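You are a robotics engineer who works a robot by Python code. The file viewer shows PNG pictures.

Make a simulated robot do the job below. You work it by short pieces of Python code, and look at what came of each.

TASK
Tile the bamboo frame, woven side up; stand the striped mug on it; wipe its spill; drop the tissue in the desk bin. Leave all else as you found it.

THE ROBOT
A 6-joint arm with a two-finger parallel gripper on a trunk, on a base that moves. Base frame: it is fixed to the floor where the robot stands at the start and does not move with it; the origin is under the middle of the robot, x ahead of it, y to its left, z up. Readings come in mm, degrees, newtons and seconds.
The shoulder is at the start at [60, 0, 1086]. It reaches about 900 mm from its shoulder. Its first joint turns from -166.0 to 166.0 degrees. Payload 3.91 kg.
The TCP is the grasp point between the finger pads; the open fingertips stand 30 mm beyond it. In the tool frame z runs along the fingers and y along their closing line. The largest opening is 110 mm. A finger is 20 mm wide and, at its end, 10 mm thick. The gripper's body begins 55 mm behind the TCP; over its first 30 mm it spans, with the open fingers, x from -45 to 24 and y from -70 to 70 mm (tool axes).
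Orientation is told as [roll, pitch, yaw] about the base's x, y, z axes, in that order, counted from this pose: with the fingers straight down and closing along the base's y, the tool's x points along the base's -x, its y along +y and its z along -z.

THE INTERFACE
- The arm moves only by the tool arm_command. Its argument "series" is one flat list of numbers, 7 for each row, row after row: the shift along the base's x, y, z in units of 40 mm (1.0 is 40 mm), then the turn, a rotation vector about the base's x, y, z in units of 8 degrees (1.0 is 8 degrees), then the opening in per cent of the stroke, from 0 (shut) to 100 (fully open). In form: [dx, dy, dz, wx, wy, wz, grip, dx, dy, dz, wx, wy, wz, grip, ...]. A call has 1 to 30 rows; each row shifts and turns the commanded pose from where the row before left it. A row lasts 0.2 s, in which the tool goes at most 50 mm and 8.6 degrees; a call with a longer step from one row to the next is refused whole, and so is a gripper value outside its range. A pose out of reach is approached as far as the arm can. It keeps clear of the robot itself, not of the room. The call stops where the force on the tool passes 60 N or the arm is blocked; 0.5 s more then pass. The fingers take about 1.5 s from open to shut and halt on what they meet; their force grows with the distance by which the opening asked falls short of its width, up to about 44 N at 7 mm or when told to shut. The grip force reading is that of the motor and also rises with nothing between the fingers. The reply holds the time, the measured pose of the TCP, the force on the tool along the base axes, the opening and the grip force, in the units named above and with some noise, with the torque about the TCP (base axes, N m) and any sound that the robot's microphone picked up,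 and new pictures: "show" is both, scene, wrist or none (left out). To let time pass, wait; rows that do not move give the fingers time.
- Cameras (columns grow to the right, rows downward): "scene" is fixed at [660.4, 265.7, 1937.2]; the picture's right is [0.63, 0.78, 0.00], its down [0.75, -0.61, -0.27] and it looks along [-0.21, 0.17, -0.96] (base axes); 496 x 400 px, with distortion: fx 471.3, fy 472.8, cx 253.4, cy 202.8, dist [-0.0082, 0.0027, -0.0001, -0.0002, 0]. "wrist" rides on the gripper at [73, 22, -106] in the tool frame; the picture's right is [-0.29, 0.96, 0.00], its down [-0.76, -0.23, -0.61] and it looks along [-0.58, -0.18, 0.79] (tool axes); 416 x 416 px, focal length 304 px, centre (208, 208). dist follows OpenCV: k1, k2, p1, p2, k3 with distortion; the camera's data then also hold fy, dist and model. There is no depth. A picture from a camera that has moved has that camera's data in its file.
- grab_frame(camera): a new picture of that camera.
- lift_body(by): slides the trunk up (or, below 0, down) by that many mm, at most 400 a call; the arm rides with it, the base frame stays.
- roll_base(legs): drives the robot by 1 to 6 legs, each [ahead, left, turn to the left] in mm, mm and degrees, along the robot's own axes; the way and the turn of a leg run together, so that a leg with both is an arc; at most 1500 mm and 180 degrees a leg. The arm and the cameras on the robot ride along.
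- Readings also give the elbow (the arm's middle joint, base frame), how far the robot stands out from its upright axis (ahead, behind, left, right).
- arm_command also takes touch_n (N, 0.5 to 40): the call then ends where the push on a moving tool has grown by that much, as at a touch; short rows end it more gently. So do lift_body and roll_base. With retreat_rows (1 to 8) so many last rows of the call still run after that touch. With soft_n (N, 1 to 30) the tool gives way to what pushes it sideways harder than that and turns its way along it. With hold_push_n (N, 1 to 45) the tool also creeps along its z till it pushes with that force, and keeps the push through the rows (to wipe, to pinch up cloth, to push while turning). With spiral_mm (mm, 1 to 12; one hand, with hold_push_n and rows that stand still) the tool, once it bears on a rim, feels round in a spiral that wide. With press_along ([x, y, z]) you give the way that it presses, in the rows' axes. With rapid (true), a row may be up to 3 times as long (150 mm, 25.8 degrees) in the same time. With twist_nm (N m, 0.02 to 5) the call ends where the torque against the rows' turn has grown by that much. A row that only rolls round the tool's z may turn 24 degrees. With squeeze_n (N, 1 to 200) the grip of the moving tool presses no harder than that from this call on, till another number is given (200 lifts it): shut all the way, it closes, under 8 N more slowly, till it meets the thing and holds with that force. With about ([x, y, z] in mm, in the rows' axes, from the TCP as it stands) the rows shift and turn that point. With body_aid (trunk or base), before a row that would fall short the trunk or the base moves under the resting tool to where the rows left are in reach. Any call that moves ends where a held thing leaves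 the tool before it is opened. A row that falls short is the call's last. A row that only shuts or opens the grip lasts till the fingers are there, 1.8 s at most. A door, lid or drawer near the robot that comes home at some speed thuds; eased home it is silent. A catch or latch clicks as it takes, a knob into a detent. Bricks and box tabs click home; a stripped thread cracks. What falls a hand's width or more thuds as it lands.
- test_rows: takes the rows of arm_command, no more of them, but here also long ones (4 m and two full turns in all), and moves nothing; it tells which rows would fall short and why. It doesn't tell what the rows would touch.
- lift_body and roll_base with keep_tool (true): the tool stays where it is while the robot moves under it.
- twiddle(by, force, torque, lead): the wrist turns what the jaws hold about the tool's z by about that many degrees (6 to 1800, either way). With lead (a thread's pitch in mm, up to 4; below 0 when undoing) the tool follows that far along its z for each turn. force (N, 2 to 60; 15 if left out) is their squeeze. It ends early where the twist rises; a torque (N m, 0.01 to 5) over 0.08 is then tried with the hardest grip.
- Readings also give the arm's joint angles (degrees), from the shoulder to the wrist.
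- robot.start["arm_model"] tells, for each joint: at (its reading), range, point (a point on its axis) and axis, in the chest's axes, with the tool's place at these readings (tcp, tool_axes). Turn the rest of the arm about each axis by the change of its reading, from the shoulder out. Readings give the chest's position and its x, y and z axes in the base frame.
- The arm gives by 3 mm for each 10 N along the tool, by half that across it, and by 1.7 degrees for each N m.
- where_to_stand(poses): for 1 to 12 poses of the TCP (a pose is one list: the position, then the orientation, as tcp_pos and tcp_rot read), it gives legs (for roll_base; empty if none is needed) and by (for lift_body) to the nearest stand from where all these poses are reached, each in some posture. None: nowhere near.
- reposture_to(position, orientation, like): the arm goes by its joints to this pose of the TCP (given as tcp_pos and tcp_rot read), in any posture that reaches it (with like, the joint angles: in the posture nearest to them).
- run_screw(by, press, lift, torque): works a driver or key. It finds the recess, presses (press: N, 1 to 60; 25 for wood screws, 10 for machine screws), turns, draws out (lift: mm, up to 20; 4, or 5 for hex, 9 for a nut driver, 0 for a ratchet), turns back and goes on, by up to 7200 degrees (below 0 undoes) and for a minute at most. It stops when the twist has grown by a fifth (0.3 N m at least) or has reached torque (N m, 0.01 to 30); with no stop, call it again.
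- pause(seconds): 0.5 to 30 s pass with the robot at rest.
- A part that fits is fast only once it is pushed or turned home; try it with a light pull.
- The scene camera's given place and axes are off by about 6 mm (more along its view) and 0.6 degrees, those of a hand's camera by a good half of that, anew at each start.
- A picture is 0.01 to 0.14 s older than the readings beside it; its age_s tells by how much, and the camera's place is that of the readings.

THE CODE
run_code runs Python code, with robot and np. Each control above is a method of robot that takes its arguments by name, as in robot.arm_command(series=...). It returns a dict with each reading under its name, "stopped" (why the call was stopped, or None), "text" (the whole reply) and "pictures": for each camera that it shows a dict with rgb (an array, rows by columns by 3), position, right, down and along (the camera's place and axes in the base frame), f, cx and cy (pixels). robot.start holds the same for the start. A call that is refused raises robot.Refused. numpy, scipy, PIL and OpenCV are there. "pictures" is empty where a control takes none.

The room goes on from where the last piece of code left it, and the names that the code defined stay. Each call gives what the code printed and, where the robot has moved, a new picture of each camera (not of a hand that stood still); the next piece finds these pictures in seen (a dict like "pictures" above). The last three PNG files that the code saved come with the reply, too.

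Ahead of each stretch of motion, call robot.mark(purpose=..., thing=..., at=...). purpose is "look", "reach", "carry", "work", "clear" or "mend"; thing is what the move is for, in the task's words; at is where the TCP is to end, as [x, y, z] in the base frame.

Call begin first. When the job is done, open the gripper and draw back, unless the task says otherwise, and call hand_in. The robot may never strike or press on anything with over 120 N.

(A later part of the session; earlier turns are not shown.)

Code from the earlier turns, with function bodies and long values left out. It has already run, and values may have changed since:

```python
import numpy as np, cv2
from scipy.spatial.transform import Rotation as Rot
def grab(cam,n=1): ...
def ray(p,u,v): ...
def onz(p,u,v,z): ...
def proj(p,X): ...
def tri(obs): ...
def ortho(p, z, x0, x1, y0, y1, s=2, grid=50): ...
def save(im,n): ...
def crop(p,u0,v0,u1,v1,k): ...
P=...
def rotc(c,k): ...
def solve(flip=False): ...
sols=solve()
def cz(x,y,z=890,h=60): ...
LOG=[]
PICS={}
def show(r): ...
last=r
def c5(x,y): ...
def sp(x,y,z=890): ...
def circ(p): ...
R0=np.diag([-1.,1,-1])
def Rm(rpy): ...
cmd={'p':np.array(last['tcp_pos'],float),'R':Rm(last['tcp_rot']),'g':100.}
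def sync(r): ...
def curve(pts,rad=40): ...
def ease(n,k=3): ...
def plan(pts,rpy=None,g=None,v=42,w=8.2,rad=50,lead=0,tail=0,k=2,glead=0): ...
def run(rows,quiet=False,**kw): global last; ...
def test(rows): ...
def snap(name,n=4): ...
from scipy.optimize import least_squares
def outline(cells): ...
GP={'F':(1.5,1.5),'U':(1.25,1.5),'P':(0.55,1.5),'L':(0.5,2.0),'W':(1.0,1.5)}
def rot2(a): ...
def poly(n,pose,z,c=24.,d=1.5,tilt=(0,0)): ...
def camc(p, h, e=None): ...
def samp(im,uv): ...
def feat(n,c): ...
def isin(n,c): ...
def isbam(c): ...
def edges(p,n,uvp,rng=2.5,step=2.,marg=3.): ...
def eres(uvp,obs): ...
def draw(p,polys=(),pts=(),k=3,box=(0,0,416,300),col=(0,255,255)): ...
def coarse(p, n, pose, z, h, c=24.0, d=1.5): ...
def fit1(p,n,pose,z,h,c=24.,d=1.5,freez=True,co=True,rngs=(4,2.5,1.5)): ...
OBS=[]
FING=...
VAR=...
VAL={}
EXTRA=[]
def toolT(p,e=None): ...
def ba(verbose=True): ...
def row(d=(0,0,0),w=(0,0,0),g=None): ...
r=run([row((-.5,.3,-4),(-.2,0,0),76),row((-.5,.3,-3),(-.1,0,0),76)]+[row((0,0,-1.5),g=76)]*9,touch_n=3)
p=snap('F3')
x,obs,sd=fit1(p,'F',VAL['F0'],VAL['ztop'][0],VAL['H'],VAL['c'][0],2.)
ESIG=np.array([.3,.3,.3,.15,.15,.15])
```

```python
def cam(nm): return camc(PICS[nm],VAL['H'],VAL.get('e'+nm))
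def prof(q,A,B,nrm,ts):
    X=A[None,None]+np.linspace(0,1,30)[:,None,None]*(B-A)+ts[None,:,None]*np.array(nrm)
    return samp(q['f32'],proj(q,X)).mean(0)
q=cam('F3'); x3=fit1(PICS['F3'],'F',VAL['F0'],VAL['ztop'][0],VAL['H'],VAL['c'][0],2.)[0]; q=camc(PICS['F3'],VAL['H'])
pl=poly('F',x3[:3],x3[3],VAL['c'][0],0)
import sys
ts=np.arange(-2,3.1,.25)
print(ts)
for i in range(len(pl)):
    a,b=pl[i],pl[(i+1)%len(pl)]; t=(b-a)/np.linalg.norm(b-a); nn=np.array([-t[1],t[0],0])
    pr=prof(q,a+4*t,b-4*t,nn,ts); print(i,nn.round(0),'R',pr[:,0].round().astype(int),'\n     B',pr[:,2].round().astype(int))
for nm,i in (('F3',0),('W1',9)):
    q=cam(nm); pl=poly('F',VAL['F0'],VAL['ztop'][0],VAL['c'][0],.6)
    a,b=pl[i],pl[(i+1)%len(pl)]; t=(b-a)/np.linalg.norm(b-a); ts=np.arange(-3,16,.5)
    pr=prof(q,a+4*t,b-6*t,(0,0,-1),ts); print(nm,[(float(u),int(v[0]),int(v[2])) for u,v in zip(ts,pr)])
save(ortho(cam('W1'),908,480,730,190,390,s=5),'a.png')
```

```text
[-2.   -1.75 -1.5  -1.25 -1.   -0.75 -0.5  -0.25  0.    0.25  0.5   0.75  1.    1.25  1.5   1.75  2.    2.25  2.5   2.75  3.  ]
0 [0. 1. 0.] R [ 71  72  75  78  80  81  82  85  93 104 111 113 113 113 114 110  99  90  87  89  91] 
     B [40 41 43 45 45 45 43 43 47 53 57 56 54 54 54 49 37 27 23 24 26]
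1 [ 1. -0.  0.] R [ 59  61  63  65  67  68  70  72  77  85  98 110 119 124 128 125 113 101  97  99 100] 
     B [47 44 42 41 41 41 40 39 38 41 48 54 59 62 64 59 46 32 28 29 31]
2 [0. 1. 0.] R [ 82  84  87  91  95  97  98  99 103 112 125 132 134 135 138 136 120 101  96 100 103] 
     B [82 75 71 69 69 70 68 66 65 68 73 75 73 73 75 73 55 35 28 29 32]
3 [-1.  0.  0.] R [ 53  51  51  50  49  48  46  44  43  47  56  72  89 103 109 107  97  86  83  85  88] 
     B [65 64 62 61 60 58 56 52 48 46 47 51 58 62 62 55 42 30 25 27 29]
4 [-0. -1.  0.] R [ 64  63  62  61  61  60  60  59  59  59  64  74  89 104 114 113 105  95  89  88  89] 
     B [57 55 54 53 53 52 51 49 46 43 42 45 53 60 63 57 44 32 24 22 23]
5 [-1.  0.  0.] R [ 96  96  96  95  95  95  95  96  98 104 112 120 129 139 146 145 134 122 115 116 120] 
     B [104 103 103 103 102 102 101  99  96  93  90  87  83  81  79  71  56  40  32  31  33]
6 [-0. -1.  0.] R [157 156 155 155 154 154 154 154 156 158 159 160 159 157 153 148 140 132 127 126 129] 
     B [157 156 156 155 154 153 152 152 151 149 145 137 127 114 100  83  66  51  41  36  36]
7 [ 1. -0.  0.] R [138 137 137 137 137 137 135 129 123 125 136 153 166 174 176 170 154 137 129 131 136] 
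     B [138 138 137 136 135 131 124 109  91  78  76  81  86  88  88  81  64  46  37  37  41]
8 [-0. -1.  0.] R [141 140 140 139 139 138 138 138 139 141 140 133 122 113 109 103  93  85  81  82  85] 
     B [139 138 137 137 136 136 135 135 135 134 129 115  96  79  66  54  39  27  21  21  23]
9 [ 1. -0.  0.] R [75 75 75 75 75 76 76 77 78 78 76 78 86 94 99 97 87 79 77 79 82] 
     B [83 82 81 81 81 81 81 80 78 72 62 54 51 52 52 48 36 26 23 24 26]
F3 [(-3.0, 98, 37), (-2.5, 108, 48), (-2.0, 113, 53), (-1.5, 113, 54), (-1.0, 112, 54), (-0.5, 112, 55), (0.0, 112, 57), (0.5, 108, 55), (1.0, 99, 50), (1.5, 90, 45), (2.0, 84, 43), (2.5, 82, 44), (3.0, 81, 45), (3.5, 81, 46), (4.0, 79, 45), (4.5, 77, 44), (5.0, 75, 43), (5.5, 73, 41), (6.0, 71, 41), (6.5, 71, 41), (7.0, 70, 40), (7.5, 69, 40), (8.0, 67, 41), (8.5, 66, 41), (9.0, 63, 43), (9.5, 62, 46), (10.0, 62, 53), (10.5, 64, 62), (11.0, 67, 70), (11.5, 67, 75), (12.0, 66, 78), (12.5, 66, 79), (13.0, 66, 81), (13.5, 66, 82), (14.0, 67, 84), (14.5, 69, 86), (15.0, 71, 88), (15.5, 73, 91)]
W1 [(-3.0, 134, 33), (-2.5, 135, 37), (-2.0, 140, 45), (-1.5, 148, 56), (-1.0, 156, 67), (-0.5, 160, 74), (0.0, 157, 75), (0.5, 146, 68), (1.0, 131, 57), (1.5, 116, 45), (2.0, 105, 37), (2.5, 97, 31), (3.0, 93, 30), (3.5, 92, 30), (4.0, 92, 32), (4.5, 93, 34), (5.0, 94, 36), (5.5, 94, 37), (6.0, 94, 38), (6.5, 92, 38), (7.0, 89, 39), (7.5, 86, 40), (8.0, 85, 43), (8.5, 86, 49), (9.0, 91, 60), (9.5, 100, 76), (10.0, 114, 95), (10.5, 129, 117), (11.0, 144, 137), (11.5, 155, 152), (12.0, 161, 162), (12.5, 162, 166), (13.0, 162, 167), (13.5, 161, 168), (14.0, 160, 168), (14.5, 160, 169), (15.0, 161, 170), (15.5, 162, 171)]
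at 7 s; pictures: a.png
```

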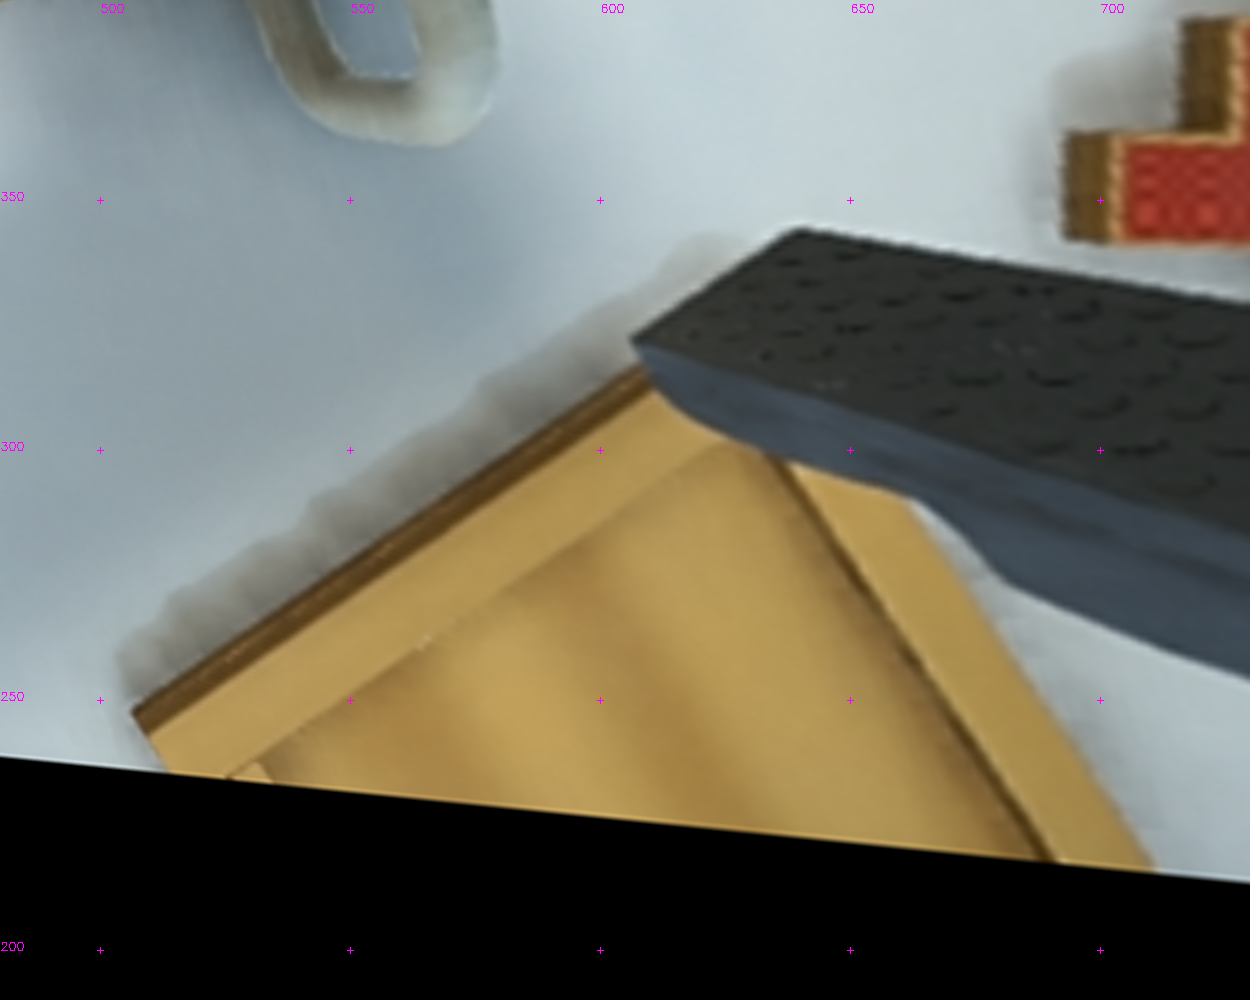

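```python
r=run([row((-.6,-1,5.8),g=76),row(g=0)],squeeze_n=16); p=snap('F4')
def held(p,n,pose=None,h=None,co=True,verbose=True):
    # tile pose in hand axes (x,y,z as the base at zero tcp_rot, origin TCP)
    h=VAL['H'] if h is None else h
    q=dict(p); R=Rm(p['tcp'][1]).as_matrix()
    q.update(HCAM)
    c=VAL['c'][0]; d=VAL['d'+n][0]
    x,obs,sd=fit1(q,n,pose[:3],pose[3],h,c,d,co=co)
    qq=camc(q,h); y=np.r_[x[:4],0,0,x[4]]
    for it in range(2):
        f=lambda y:np.r_[eres(proj(qq,poly(n,y[:3],y[3],c,y[6],y[4:6])),obs),y[4:6]*5]
        y=least_squares(f,y,loss='soft_l1',f_scale=.3).x
        obs=edges(q,n,proj(qq,poly(n,y[:3],y[3],c,y[6],y[4:6])),1.5)
    if verbose: print('held',n,'flat',x.round(2),round(sd,3),'tilted',y.round(3),len(obs),np.std(f(y)[:-2]).round(3))
    return y,obs
w=PICS['W1']; w0=robot.start['pictures']['wrist']
hc={k:np.mean([Rm(q['tcp'][1]).as_matrix().T@(np.array(q[k])-(np.array(q['tcp'][0]) if k=='position' else 0)) for q in PICS.values()],0) for k in ('position','right','down','along')}
HCAM=hc; print(hc)
for q in PICS.values(): print(Rm(q['tcp'][1]).as_matrix().T@(q['position']-np.array(q['tcp'][0])))
y,obs=held(p,'F',[0,0,-90,-26]); held(PICS['F3'],'F',[0,0,-90,-21]); held(PICS['F2'],'F',[0,0,-90,-31])
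save(draw(p,[],obs[:,1:],k=4,box=(80,60,380,280)),'a.png')
```

```text
{'time_s': 8.9, 'tcp_pos': [735.9, 350.0, 935.8], 'tcp_rot': [0.0, 0.3, 89.1], 'wrist_force': [0.3, -0.3, 1.3], 'moment': [-0.03, 0.05, -0.01], 'width': 70.8, 'finger_force': 13.4, 'joint angles': [19.4, 63.3, 0.0, 45.0, -0.2, 71.7, -74.8], 'stopped': None}
  > joints allow a turn about the tool's z of: [240.0, -90.0]
  cmd [735.8 351.5 935.9] [ 0.   0.4 89.2]
{'position': array([-73.8073496 ,  22.05147124, 106.2301526 ]), 'right': array([ 0.29080074,  0.95679441, -0.00018324]), 'down': array([ 0.75890763, -0.23055441,  0.60902262]), 'along': array([ 0.58264957, -0.17726731, -0.7931834 ])}
[-74.69835655  20.45314486 106.60564898]
[-73.84330197  21.44027061 105.72417676]
[-73.39490333  22.41923458 105.8181274 ]
[-75.07585487  23.36442024 106.07846097]
[-72.0243313   22.58028593 106.9243489 ]
held F flat [ -0.02   0.99 -89.82 -26.54   1.97] 0.16 tilted [  0.036   0.937 -89.715 -26.653   0.009   0.001   1.993] 212 0.105
held F flat [ -0.15  -0.32 -90.32 -20.78   1.97] 0.15 tilted [ -0.153  -0.346 -90.214 -20.767   0.008   0.002   1.993] 252 0.108
held F flat [  0.17   0.99 -90.2  -31.34   1.98] 0.106 tilted [  0.156   1.01  -90.229 -31.307   0.001  -0.002   1.992] 245 0.108
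at 9 s; pictures: scene, wrist, a.png
```

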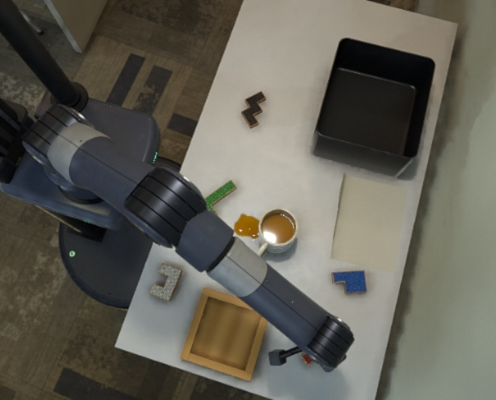

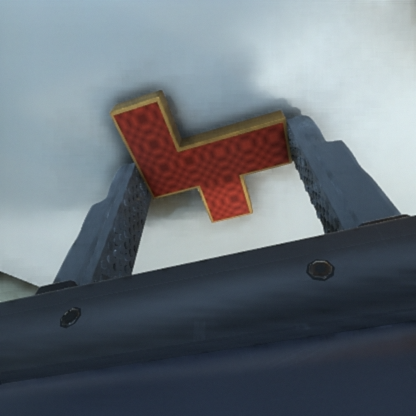

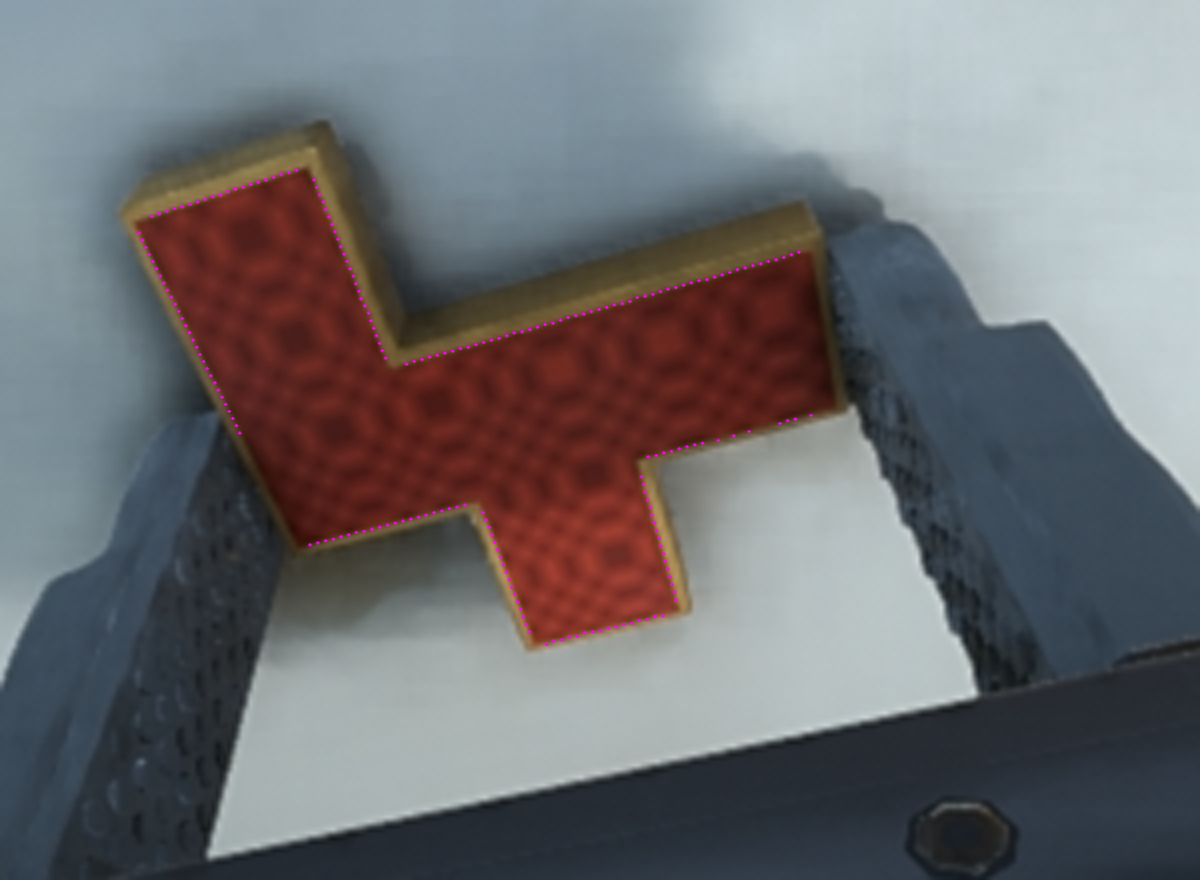

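```python
HCAM=dict(HCAM); HCAM['position']=np.array([-73.,22,106])
def snap(name,n=4):
    p=grab('wrist',n); p['tcp']=(list(last['tcp_pos']),list(last['tcp_rot'])); p['width']=last['width']; p['cmd']=(cmd['p'].copy(),cmd['R'].as_euler('xyz',degrees=True)); fuse(p); PICS[name]=p; return p
def fuse(p):
    if 'raw' in p: return
    p['raw']={k:p[k] for k in('position','right','down','along','tcp')}
    A=np.array([p[k] for k in('right','down','along')]).T; B=np.array([HCAM[k] for k in('right','down','along')]).T
    R1=Rot.from_matrix(A@B.T); R=Rot.concatenate([R1,Rm(p['tcp'][1])]).mean()
    t=(p['position']-R1.apply(HCAM['position'])+np.array(p['tcp'][0]))/2
    p['tcp']=(t,R.as_euler('xyz',degrees=True)); p['position']=t+R.apply(HCAM['position'])
    for k in('right','down','along'): p[k]=R.apply(HCAM[k])
for q in PICS.values(): fuse(q); print(q['tcp'],q['raw']['tcp'])
def run(rows,quiet=False,**kw):
    global last
    for i in range(0,len(rows),30):
        ch=rows[i:i+30]
        r=robot.arm_command(series=[float(x) for rw in ch for x in rw],**kw)
        tr=[(cmd['p'].copy(),cmd['R'])]
        for rw in ch:
            for j in range(20):
                cmd['p']=cmd['p']+np.array(rw[:3])*2; cmd['R']=Rot.from_rotvec(np.array(rw[3:6])*.4,degrees=True)*cmd['R']; tr.append((cmd['p'].copy(),cmd['R']))
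            cmd['g']=rw[6]
        last=r; LOG.append(r['text'])
        if r['stopped']:
            k=int(np.argmin([np.linalg.norm(a-np.array(r['tcp_pos']))+np.degrees((b*Rm(r['tcp_rot']).inv()).magnitude()) for a,b in tr])); cmd['p'],cmd['R']=tr[k]; break
    if not quiet: show(r); print('  cmd',cmd['p'].round(2),cmd['R'].as_euler('xyz',degrees=True).round(2))
    return r
robot.mark(purpose='carry',thing='red tile',at=[628,204,940])
rows=plan([[735.8,351.5,990],[628.5,204,985]],[0,0,-55.8],lead=2,rad=40); print(len(rows)); test(rows)
run(rows); p=snap('F5'); y,obs=held(p,'F',[0,0,-90,-26])
save(draw(p,[],obs[:,1:]),'a.png')
```

```text
(array([ 482.53205705,  405.02017725, 1082.04931445]), array([-0.05593   ,  0.13097944, 33.79900478])) ([482.9, 406.1, 1081.8], [-0.1, 0.1, 33.8])
(array([743.75194149, 350.27959962, 986.0805605 ]), array([ 0.36309097,  0.09532309, 89.29230063])) ([743.4, 350.7, 986.2], [0.4, 0.1, 89.3])
(array([738.20369971, 350.77986774, 941.08640652]), array([ 0.35335008,  0.05430107, 89.17702636])) ([738.3, 350.9, 941.1], [0.4, 0.1, 89.2])
(array([735.61892199, 351.48495121, 930.13705315]), array([ 0.0300759 ,  0.39834389, 89.22296865])) ([736.4, 352.5, 930.1], [0.0, 0.4, 89.2])
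(array([735.58879948, 350.45889942, 936.22908993]), array([ 0.00957041,  0.3212491 , 89.1083256 ])) ([735.9, 350.0, 935.8], [0.0, 0.3, 89.1])
21
every row is in reach
{'time_s': 14.2, 'tcp_pos': [627.4, 204.2, 986.3], 'tcp_rot': [-0.4, -0.2, -55.9], 'wrist_force': [0.6, 0.2, 0.1], 'moment': [0.02, -0.01, 0.01], 'width': 70.8, 'finger_force': 12.5, 'joint angles': [33.0, 40.9, 0.0, 78.1, -0.4, 61.1, 56.9], 'stopped': None}
  > joints allow a turn about the tool's z of: [110.0, -230.0]
  cmd [628.5 204.  985. ] [  0.    0.  -55.8]
held F flat [  0.86   0.89 -89.81 -26.98   1.94] 0.121 tilted [  0.836   0.892 -89.789 -26.929   0.006  -0.002   1.973] 253 0.097
at 14 s; pictures: scene, wrist, a.png
```

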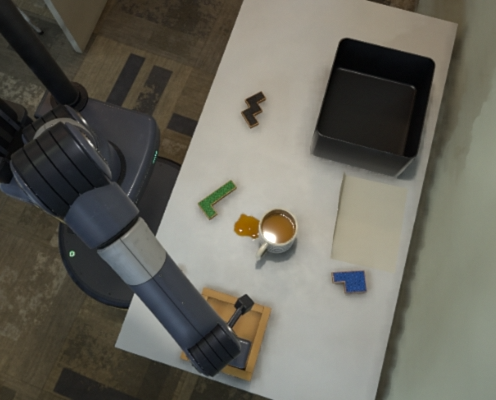

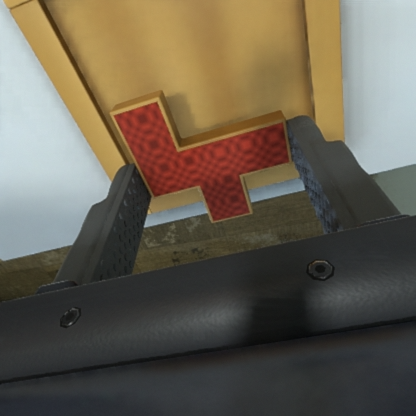

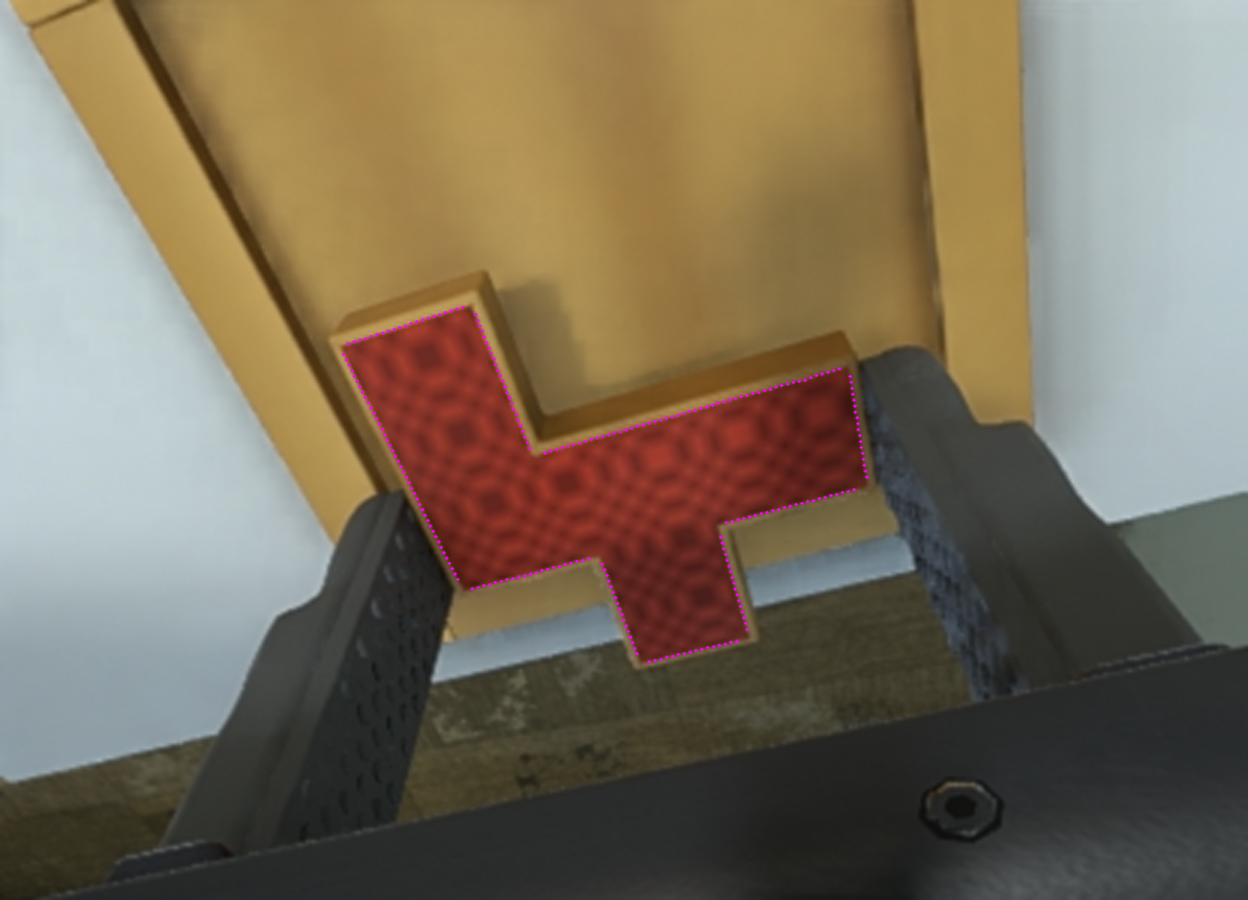

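```python
SQ=np.array([(-1,-1),(1,-1),(1,1),(-1,1)],float)
def fpoly(kind,fr,g):
    a,b,zr,dp=g; hs,z={'o':(a,zr),'i':(b,zr),'b':(b,zr-dp)}[kind]
    return np.c_[(SQ*hs)@rot2(fr[2]).T+fr[:2],np.full(4,z)]
def occl(q,polys,dil=5):
    m=np.zeros((416,416),np.uint8)
    for pl in polys:
        for dz in np.linspace(0,10,8): cv2.fillPoly(m,[np.round(proj(q,pl-[0,0,dz])).astype(np.int32)],1)
    return cv2.dilate(m,np.ones((dil,dil),np.uint8))
def fedges(p,q,fr,g,mask,rng=3,kinds='oib'):
    im=p['f32']; out={}; ts=np.arange(-rng-4,rng+4.01,.1)
    for kind in kinds:
        X=fpoly(kind,fr,g); obs=[]
        for i in range(4):
            A,B=X[i],X[(i+1)%4]; n3=np.array([(B-A)[1],-(B-A)[0],0]); n3/=np.linalg.norm(n3)
            side=(q['position']-A)@n3   # >0: camera outside this side
            if kind!='o' and side>-20: continue
            if kind=='o' and abs(side)<15: continue
            for s in np.linspace(.04,.96,60):
                M=A+(B-A)*s; u=proj(q,M)
                if u.min()<8 or u.max()>407 or mask[int(u[1]),int(u[0])]: continue
                t=proj(q,M+(B-A)*.01)-u; t/=np.linalg.norm(t); o=np.array([-t[1],t[0]])
                if kind!='o' and abs((proj(q,M-[0,0,g[3]])-u)@o)<2.2: continue
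                x0,y0=int(u[0])-14,int(u[1])-14; x0=max(x0,0); y0=max(y0,0)
                C=samp(im[y0:y0+30,x0:x0+30],(u-[x0,y0])+np.array([-1,0,1])[:,None,None]*t+ts[None,:,None]*o).mean(0)
                f=C[:,2] if (kind=='o' and side<0) else (C[:,0] if kind=='i' else -C[:,0])
                gr=f[10:]-f[:-10]; tg=ts[5:-5]; gr[np.abs(tg)>rng]=-1e9; k=gr.argmax()
                if gr[k]<14 or abs(tg[k])>rng-.15: continue
                ci=C[k+5-35:k+5-15].mean(0); co=C[k+5+15:k+5+35].mean(0)
                if kind=='o' and side<0: ok=ci[0]>ci[2]+30 and co[2]>co[0]-12 and co[2]>110
                else: ok=ci[0]>ci[2]+25 and co[0]>co[2]+25
                if ok: obs.append((i,*(u+tg[k]*o)))
        if obs: out[kind]=np.array(obs)
    return out
def heldmask(n,y): 
    q=dict(PICS['F5']); q.update(HCAM); return occl(camc(q,VAL['H']),[poly(n,y[:3],y[3],24,0,y[4:6])],7)
def fitframe(nm,mask,fr,rngs=(10,4,2)):
    p=PICS[nm]; q=cam(nm); g=VAL['fg'].copy(); g0=g.copy(); fr0=np.array(fr,float); x=np.r_[fr,g]
    for rng in rngs:
        E=fedges(p,q,x[:3],x[3:],mask,rng,'o' if rng>5 else 'oib')
        f=lambda x:np.concatenate([eres(proj(q,fpoly(k,x[:3],x[3:])),o) for k,o in E.items()]+[(x[3:]-g0)*[1,1,.5,1],(x[:3]-fr0)*.05])
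        x=least_squares(f,x,loss='soft_l1',f_scale=.3).x
    E={k:o[np.abs(eres(proj(q,fpoly(k,x[:3],x[3:])),o))<.7] for k,o in E.items()}
    print(nm,x.round(2),{k:np.bincount(o[:,0].astype(int),minlength=4) for k,o in E.items()})
    return x,E
def addframe(nm,E,key='fr'):
    EXTRA.append((lambda V,C,E=E,nm=nm,key=key:np.concatenate([eres(proj(C[nm],fpoly(k,V[key],V['fg'])),o)/.45 for k,o in E.items()]),[nm]))
VAR['fg']=(np.array([75.5,60.5,909,5]),np.array([3,3,2,1.])); VAL['fg']=VAR['fg'][0].copy()
VAR['fr']=(np.array([615,223.7,34.3]),np.array([30,30,10.]))
x,E5=fitframe('F5',heldmask('F',y),[615,223.7,34.3]); x1,E1=fitframe('W1',np.zeros((416,416)),[615,223.7,34.3],(4,3,2))
addframe('F5',E5); addframe('W1',E1)
def addheld(nm,n,y,obs):
    key='h'+nm; VAR[key]=(np.r_[y[0],0,y[2:6]],np.array([5,.1,2,5,.05,.05])); q={k:v for k,v in PICS[nm].items() if k not in('rgb','f32','r')}; q.update(HCAM)
    EXTRA.append((lambda V,C:eres(proj(camc(q,V['H']),poly(n,V[key][:3],V[key][3],V['c'][0],V['d'+n][0],V[key][4:6])),obs)/.45,[]))
addheld('F5','F',y,obs)
EXTRA.append((lambda V,C:[(V['ztop'][0]-10.2-(PICS['F3']['tcp'][0][2]+V['eF3'][2]-30.3))/.4,(3*V['c'][0]-.9-71.0)/.4],['F3']))
ESIG=np.array([.6,.6,.3,.06,.06,.06])
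ba()
save(draw(PICS['F5'],[],np.vstack(list(E5.values()))[:,1:]),'a.png')
```

```text
F5 [614.46 220.06  34.31  76.13  60.4  909.51   5.94] {'o': array([12, 29,  0, 43]), 'i': array([ 0, 31,  0, 48]), 'b': array([ 0,  5,  0, 29])}
W1 [614.93 225.05  34.31  75.5   60.5  909.     5.  ] {'o': array([ 0, 32, 50,  0])}
H [-1.555  0.221  8.641 -0.15  -0.288 -0.063 -0.001] +- [0.25 0.36 0.63 0.07 0.09 0.06 0.  ]
c [23.98] +- [0.07]
ztop [910.16] +- [0.4]
fing [ 0.19  9.6  30.07  1.27 -0.01] +- [0.27 0.08 0.42 0.43 0.08]
F0 [737.19 349.82  -1.02] +- [0.34 0.39 0.08]
dL [2.] +- [0.5]
dF [2.01] +- [0.02]
dP [2.] +- [0.5]
dU [2.] +- [0.5]
dW [2.] +- [0.5]
fg [ 76.33  60.55 910.93   5.97] +- [0.43 0.34 0.99 0.14]
fr [612.98 221.75  34.2 ] +- [0.62 0.66 0.1 ]
hF5 [ -1.02   0.06 -89.92 -26.09   0.01  -0.01] +- [0.32 0.08 0.1  0.37 0.   0.  ]
eF1 [-0.13 -0.59 -0.29  0.01  0.01 -0.14] +- [0.34 0.33 0.22 0.06 0.06 0.05]
eF2 [-0.73 -0.07 -0.13 -0.02 -0.02  0.09] +- [0.33 0.32 0.19 0.06 0.06 0.05]
eF3 [ 0.36 -0.3   0.16 -0.03  0.    0.04] +- [0.33 0.32 0.19 0.05 0.06 0.05]
eF5 [ 0.58  0.43  0.05  0.    0.   -0.  ] +- [0.52 0.52 0.3  0.06 0.06 0.05]
eW1 [-0.08  0.53  0.16  0.02 -0.04  0.02] +- [0.5  0.46 0.29 0.06 0.05 0.05]
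{'W1F0': 0.68, 'F1F0': 0.27, 'F2F0': 0.25, 'F3F0': 0.25, 'fingW1': 0.44, 'fingF1': 0.3, 'x0': 0.38, 'x1': 0.21, 'x2': 0.22, 'x3': 0.1}
at 14 s; pictures: a.png
```

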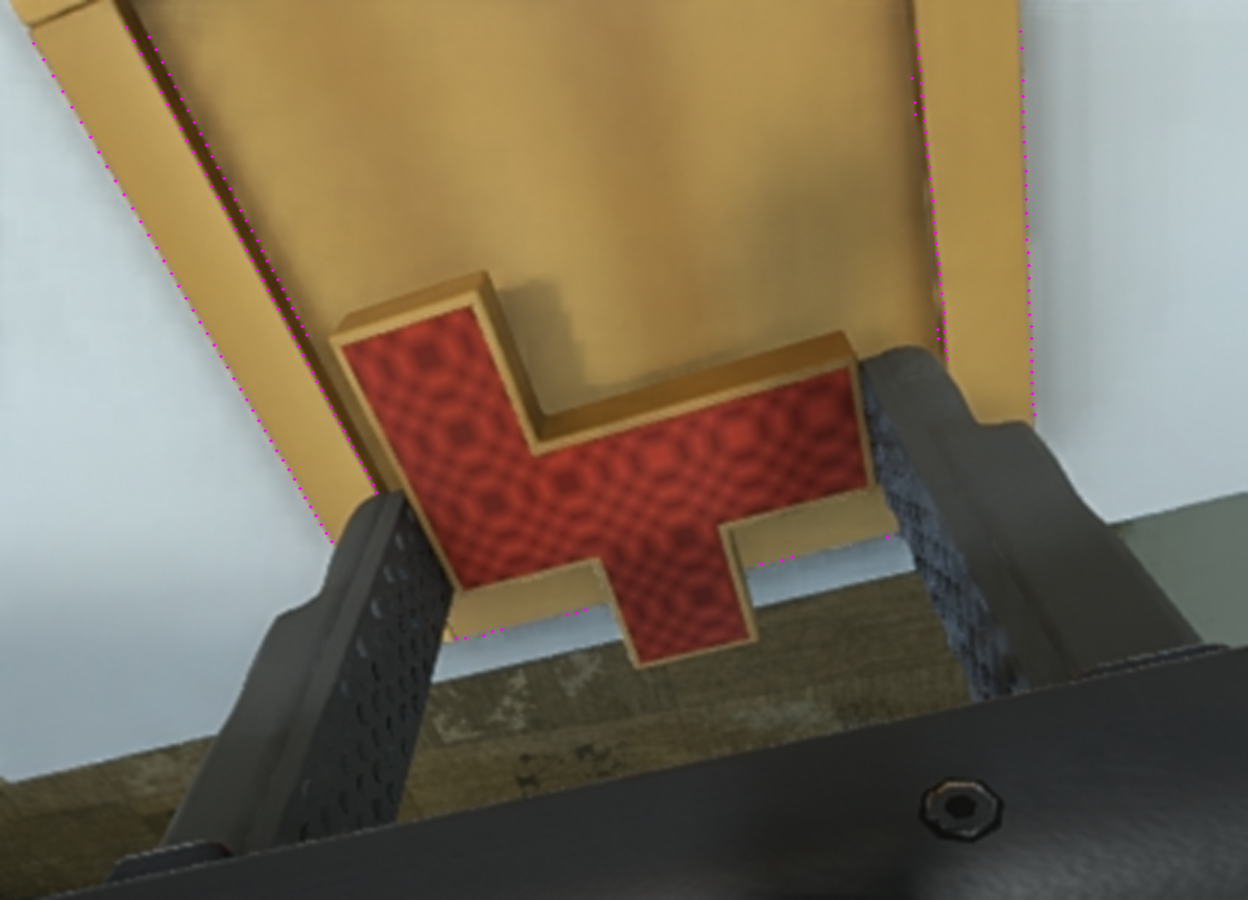

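```python
SOL=sols[0]
def target(n):
    k,cc,_=SOL[n]; com=np.mean(cc,0)+.5; c0=np.mean(P[n],0)+.5
    return np.r_[(com+rot2(90*k)@(np.array(GP[n])-c0)-2.5)*24,90*k]
def wrap(a): return (a+180)%360-180
def tcpof(nm):
    p=PICS[nm]; e=VAL['e'+nm]; return np.array(p['tcp'][0])+e[:3], Rot.from_rotvec(e[3:],degrees=True)*Rm(p['tcp'][1])
FR='fr'
def where(nm,n,y=None,off=(0,0,0)):
    y=VAL['h'+nm] if y is None else y; t,R=tcpof(nm); fr=VAL[FR]
    X=t+R.apply([y[0],y[1],y[3]]); d=R.apply([np.cos(np.radians(y[2])),np.sin(np.radians(y[2])),0]); a=np.degrees(np.arctan2(d[1],d[0]))
    loc=np.r_[rot2(-fr[2])@(X[:2]-fr[:2]),a-fr[2]]; err=loc-target(n)-np.array(off); err[2]=wrap(err[2])
    zz=(t+R.apply(poly(n,y[:3],y[3],24,.5,y[4:6])))[:,2]-10.2-VAL['fg'][2]
    print(n,'error in frame axes',err.round(2),'bottom above rim',zz.min().round(1),zz.max().round(1),'tcp',t.round(2),R.as_euler('xyz',degrees=True).round(2))
    return np.r_[-rot2(fr[2])@err[:2],-err[2],X[2]-10.2-VAL['fg'][2]]
VAR['fg']=(np.array([76.5,60.5,910,6]),np.array([.3,.3,.7,.3])); VAR['c']=(np.array([24.]),np.array([.03]))
ba(['H','fg','fr','hF5','ztop'])
d=where('F5','F'); print(d)
def nudge(d,dz,tilt=(0,0),v=20,**kw):
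    return run(plan([cmd['p']+[d[0],d[1],dz]],Rot.from_rotvec([tilt[0],tilt[1],d[2]],degrees=True)*cmd['R'],v=v),**kw)
nudge(d,-(d[3]-4)); p=snap('F6'); y,obs=held(p,'F',y,co=False); addheld('F6','F',y,obs)
x,E=fitframe('F6',heldmask('F',y),VAL[FR],(5,3,2)); addframe('F6',E); ba(['H','fg','fr','hF6','eF5','eF6']); d=where('F6','F')
save(draw(p,[],np.vstack(list(E.values()))[:,1:]),'a.png')
```

```text
H [-1.552  0.218  8.67  -0.152 -0.284 -0.058 -0.001] +- [0.25 0.34 0.53 0.07 0.09 0.06 0.  ]
ztop [910.05] +- [0.37]
fg [ 76.47  60.66 910.55   5.99] +- [0.19 0.15 0.48 0.12]
fr [613.13 221.58  34.2 ] +- [0.45 0.41 0.1 ]
hF5 [ -0.95   0.05 -89.92 -26.19   0.01  -0.01] +- [0.29 0.08 0.1  0.34 0.   0.  ]
{'W1F0': 0.69, 'F1F0': 0.27, 'F2F0': 0.25, 'F3F0': 0.25, 'fingW1': 0.43, 'fingF1': 0.31, 'x0': 0.38, 'x1': 0.21, 'x2': 0.22, 'x3': 0.27}
F error in frame axes [2.23 1.81 0.01] bottom above rim 38.5 39.6 tcp [628.   203.8  985.97] [ -0.3   -0.19 -55.88]
[-0.82497126 -2.74775368 -0.00555735 39.02513877]
{'time_s': 15.0, 'tcp_pos': [627.9, 200.5, 951.6], 'tcp_rot': [-0.3, -0.3, -55.8], 'wrist_force': [0.4, -0.4, 0.9], 'moment': [-0.02, 0.0, 0.0], 'width': 70.8, 'finger_force': 12.9, 'joint angles': [33.4, 44.1, 0.0, 79.6, -0.4, 56.3, 56.5], 'stopped': None}
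  > joints allow a turn about the tool's z of: [110.0, -230.0]
  cmd [627.68 201.25 949.97] [  0.     0.   -55.81]
held F flat [ -0.84  -0.02 -89.85 -26.38   1.93] 0.135 tilted [ -0.888   0.019 -89.886 -26.287   0.008  -0.005   1.983] 253 0.092
F6 [613.28 220.82  34.21  76.39  60.61 910.28   6.01] {'o': array([43, 33,  0, 31]), 'i': array([28, 30,  0, 44]), 'b': array([ 1, 10,  0, 45])}
H [-1.445  0.251  8.454 -0.126 -0.336 -0.075 -0.   ] +- [0.2  0.32 0.49 0.06 0.07 0.06 0.  ]
fg [ 76.48  60.68 910.44   6.02] +- [0.18 0.14 0.45 0.07]
fr [613.19 221.37  34.21] +- [0.37 0.35 0.08]
hF6 [ -1.02   0.04 -89.93 -26.15   0.01  -0.01] +- [0.26 0.07 0.1  0.33 0.   0.  ]
eF5 [ 0.83  0.12 -0.13 -0.01 -0.01  0.01] +- [0.35 0.39 0.22 0.05 0.06 0.05]
eF6 [ 0.06  0.43  0.2   0.03  0.04 -0.01] +- [0.34 0.38 0.2  0.05 0.05 0.05]
{'W1F0': 0.7, 'F1F0': 0.27, 'F2F0': 0.25, 'F3F0': 0.25, 'fingW1': 0.45, 'fingF1': 0.29, 'x0': 0.38, 'x1': 0.21, 'x2': 0.22, 'x3': 0.24, 'x4': 0.21, 'x5': 0.42}
F error in frame axes [-0.29 -0.2   0.06] bottom above rim 3.7 4.8 tcp [627.15 200.46 951.07] [ -0.26  -0.17 -55.81]
at 15 s; pictures: scene, wrist, a.png
```

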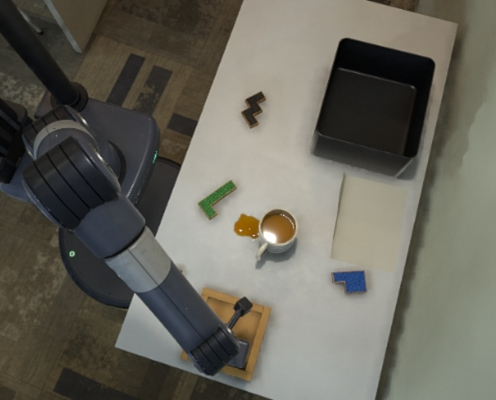

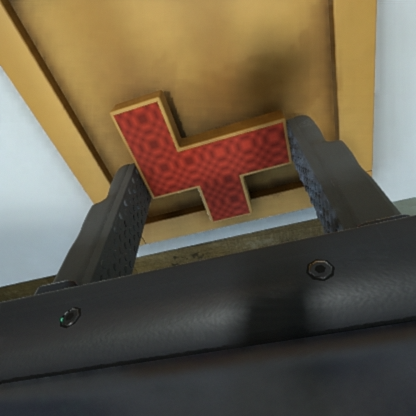

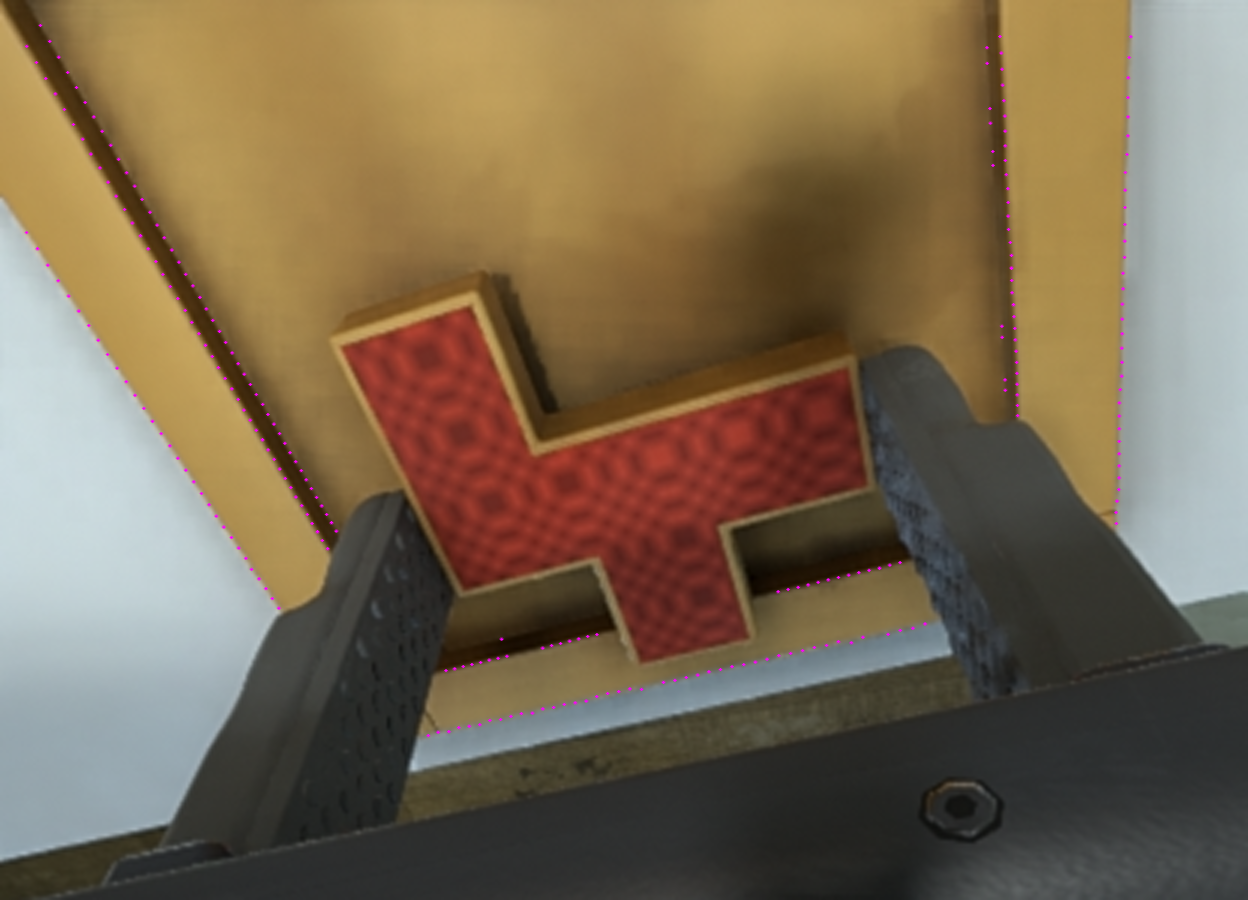

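```python
def down(dz,d=(0,0,0),touch=3,step=2.,tilt=(0,0),nl=None):
    n=int(np.ceil(dz/step)); nl=nl or max(1,min(2,n))
    return run([row((d[0]/nl*(i<nl),d[1]/nl*(i<nl),-dz/n),np.array([tilt[0],tilt[1],d[2]])/nl*(i<nl)) for i in range(n)],touch_n=touch)
PLACED={}
def check(nm,n,y,off=(0,0,0),rngs=(5,3,2),co=False,pic='a.png'):
    p=snap(nm) if nm not in PICS else PICS[nm]
    y,obs=held(p,n,y,co=co); addheld(nm,n,y,obs); hm=heldmask(n,y); pts=[obs[:,1:]]
    q=cam(nm); mask=hm|occl(q,[poly(m,VAL[k],VAL['zin'][0],24,0) for m,k in PLACED.items()],7)
    x,E=fitframe(nm,mask,VAL[FR],rngs); addframe(nm,E,FR); pts+=[o[:,1:] for o in E.values()]
    ba(False)
    for m,k in PLACED.items():
        q=cam(nm); uv=proj(q,poly(m,VAL[k],VAL['zin'][0],24,VAL['d'+m][0])); o=edges(p,m,uv,2.)
        o=o[[not hm[int(v),int(u)] for _,u,v in o]]
        if len(o)>10:
            s=least_squares(lambda x:np.r_[eres(proj(q,poly(m,x,VAL['zin'][0],24,VAL['d'+m][0])),o),(x-VAL[k])*.3],VAL[k],loss='soft_l1',f_scale=.2)
            o=o[np.abs(s.fun[:-3])<.5]; print('  seen',m,len(o),'shift',(rot2(-VAL[FR][2])@(s.x-VAL[k])[:2]).round(2),(s.x-VAL[k])[2].round(2))
            OBS.append((nm,m,k,o)); pts.append(o[:,1:])
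    if PLACED: ba(False)
    print('frame',VAL[FR].round(2),'e',VAL['e'+nm].round(2)); report()
    d=where(nm,n,off=off); save(draw(p,[],np.vstack(pts)),pic); return y,d
def report():
    for m,k in PLACED.items():
        fr=VAL[FR]; e=np.r_[rot2(-fr[2])@(VAL[k][:2]-fr[:2]),VAL[k][2]-fr[2]]-target(m); e[2]=wrap(e[2]); print('  placed',m,e.round(2))
down(8.3); y,d=check('F7','F',y,(-.2,-.4,0))
```

```text
{'time_s': 16.5, 'tcp_pos': [627.7, 200.1, 941.9], 'tcp_rot': [-0.3, -0.3, -55.8], 'wrist_force': [-1.1, -0.4, -0.1], 'moment': [0.01, 0.01, 0.0], 'width': 70.8, 'finger_force': 13.1, 'joint angles': [33.3, 45.0, 0.0, 79.9, -0.4, 55.2, 56.5], 'stopped': None}
  > joints allow a turn about the tool's z of: [110.0, -230.0]
  cmd [627.68 201.25 941.67] [  0.     0.   -55.81]
held F flat [ -0.96  -0.01 -89.86 -26.29   1.94] 0.135 tilted [ -1.001   0.025 -89.91  -26.204   0.007  -0.006   1.985] 253 0.097
F7 [613.2  220.82  34.24  76.34  60.59 909.82   6.03] {'o': array([43, 33,  0, 27]), 'i': array([34, 29,  0, 40]), 'b': array([ 9, 13,  0, 43])}
frame [613.26 221.24  34.21] e [ 0.09  0.4   0.55  0.02  0.01 -0.02]
F error in frame axes [-0.01  0.45  0.06] bottom above rim -4.5 -3.5 tcp [627.16 200.55 942.51] [ -0.25  -0.21 -55.79]
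at 17 s; pictures: scene, wrist, a.png
```

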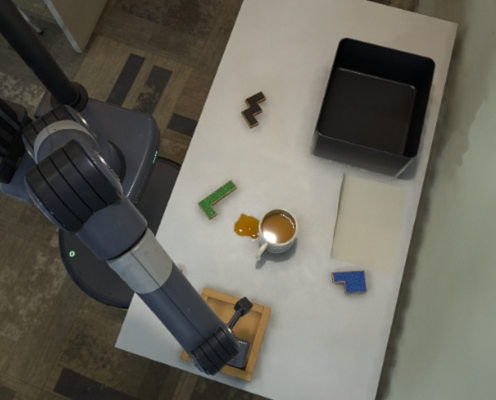

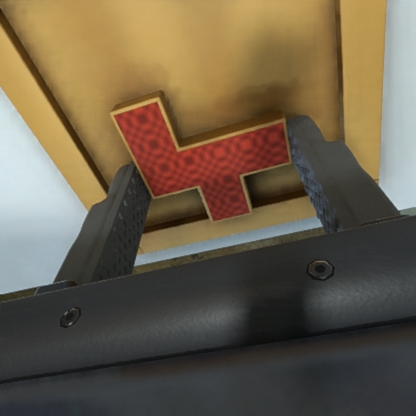

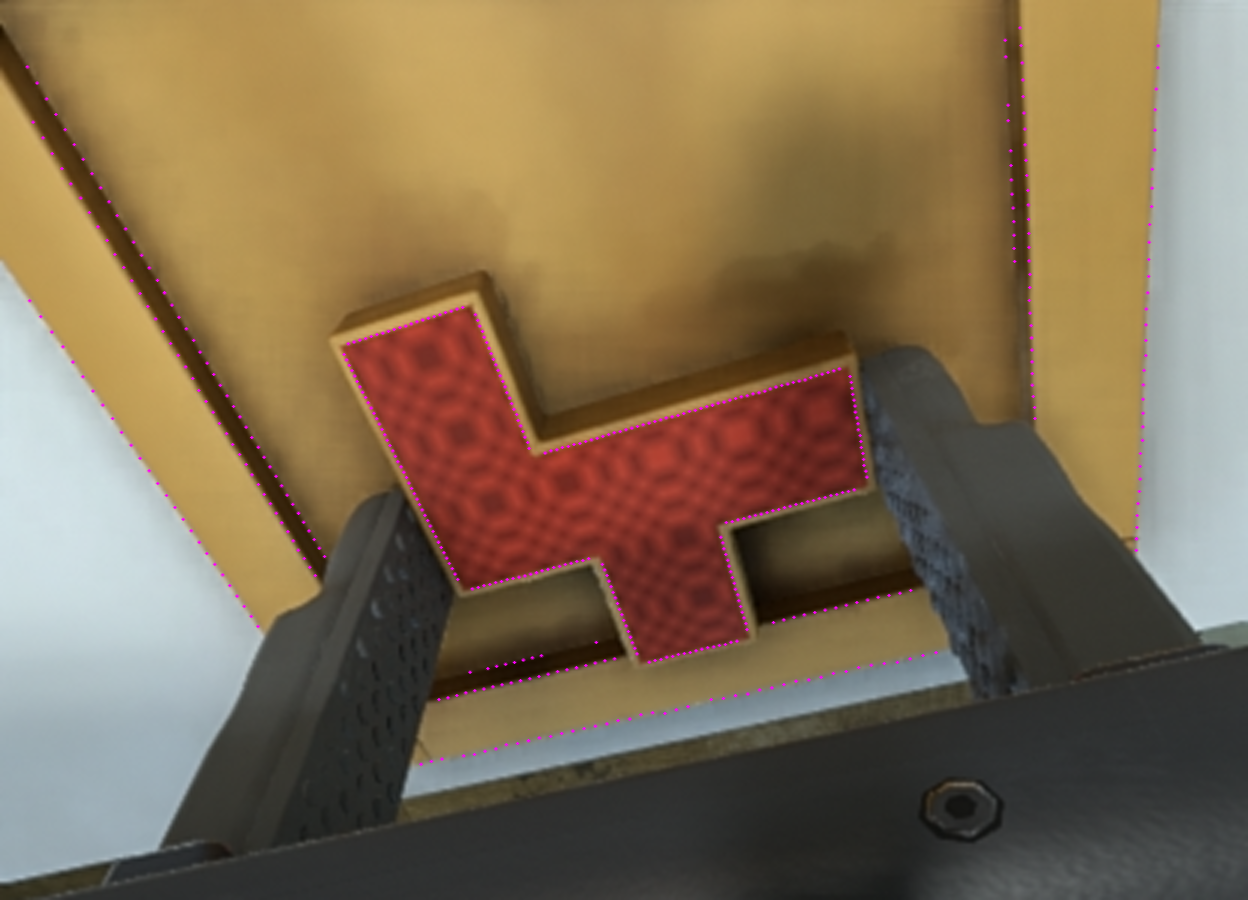

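```python
down(4,d*.9,touch=2,step=.8); y,d=check('F8','F',y,(-.2,-.4,0))
```

```text
{'time_s': 17.9, 'tcp_pos': [625.4, 200.2, 941.6], 'tcp_rot': [-0.3, -0.3, -55.8], 'wrist_force': [-0.1, 0.6, 0.9], 'moment': [0.04, 0.0, 0.01], 'width': 70.8, 'finger_force': 13.7, 'joint angles': [33.4, 45.0, 0.0, 80.1, -0.4, 55.0, 56.4], 'stopped': "stopped in row 4: the force on the tool changed by as much as was asked; the commanded pose now lies on the row's line, as far along as the tool got"}
  > joints allow a turn about the tool's z of: [110.0, -230.0]
  > stopped in row 4: the force on the tool changed by as much as was asked; the commanded pose now lies on the row's line, as far along as the tool got
  cmd [627.68 201.25 941.67] [  0.     0.   -55.81]
held F flat [ -0.99  -0.02 -89.86 -26.22   1.94] 0.131 tilted [ -1.032   0.021 -89.905 -26.146   0.007  -0.006   1.984] 253 0.095
F8 [613.02 221.5   34.26  76.51  60.73 910.33   6.05] {'o': array([45, 34,  0, 27]), 'i': array([34, 29,  0, 39]), 'b': array([ 6, 28,  0, 42])}
frame [613.22 221.29  34.23] e [ 0.14 -0.24 -0.09  0.03 -0.04 -0.02]
F error in frame axes [-1.42 -0.04  0.08] bottom above rim -5.7 -4.7 tcp [626.21 199.46 941.41] [ -0.22  -0.23 -55.78]
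at 18 s; pictures: scene, wrist, a.png
```

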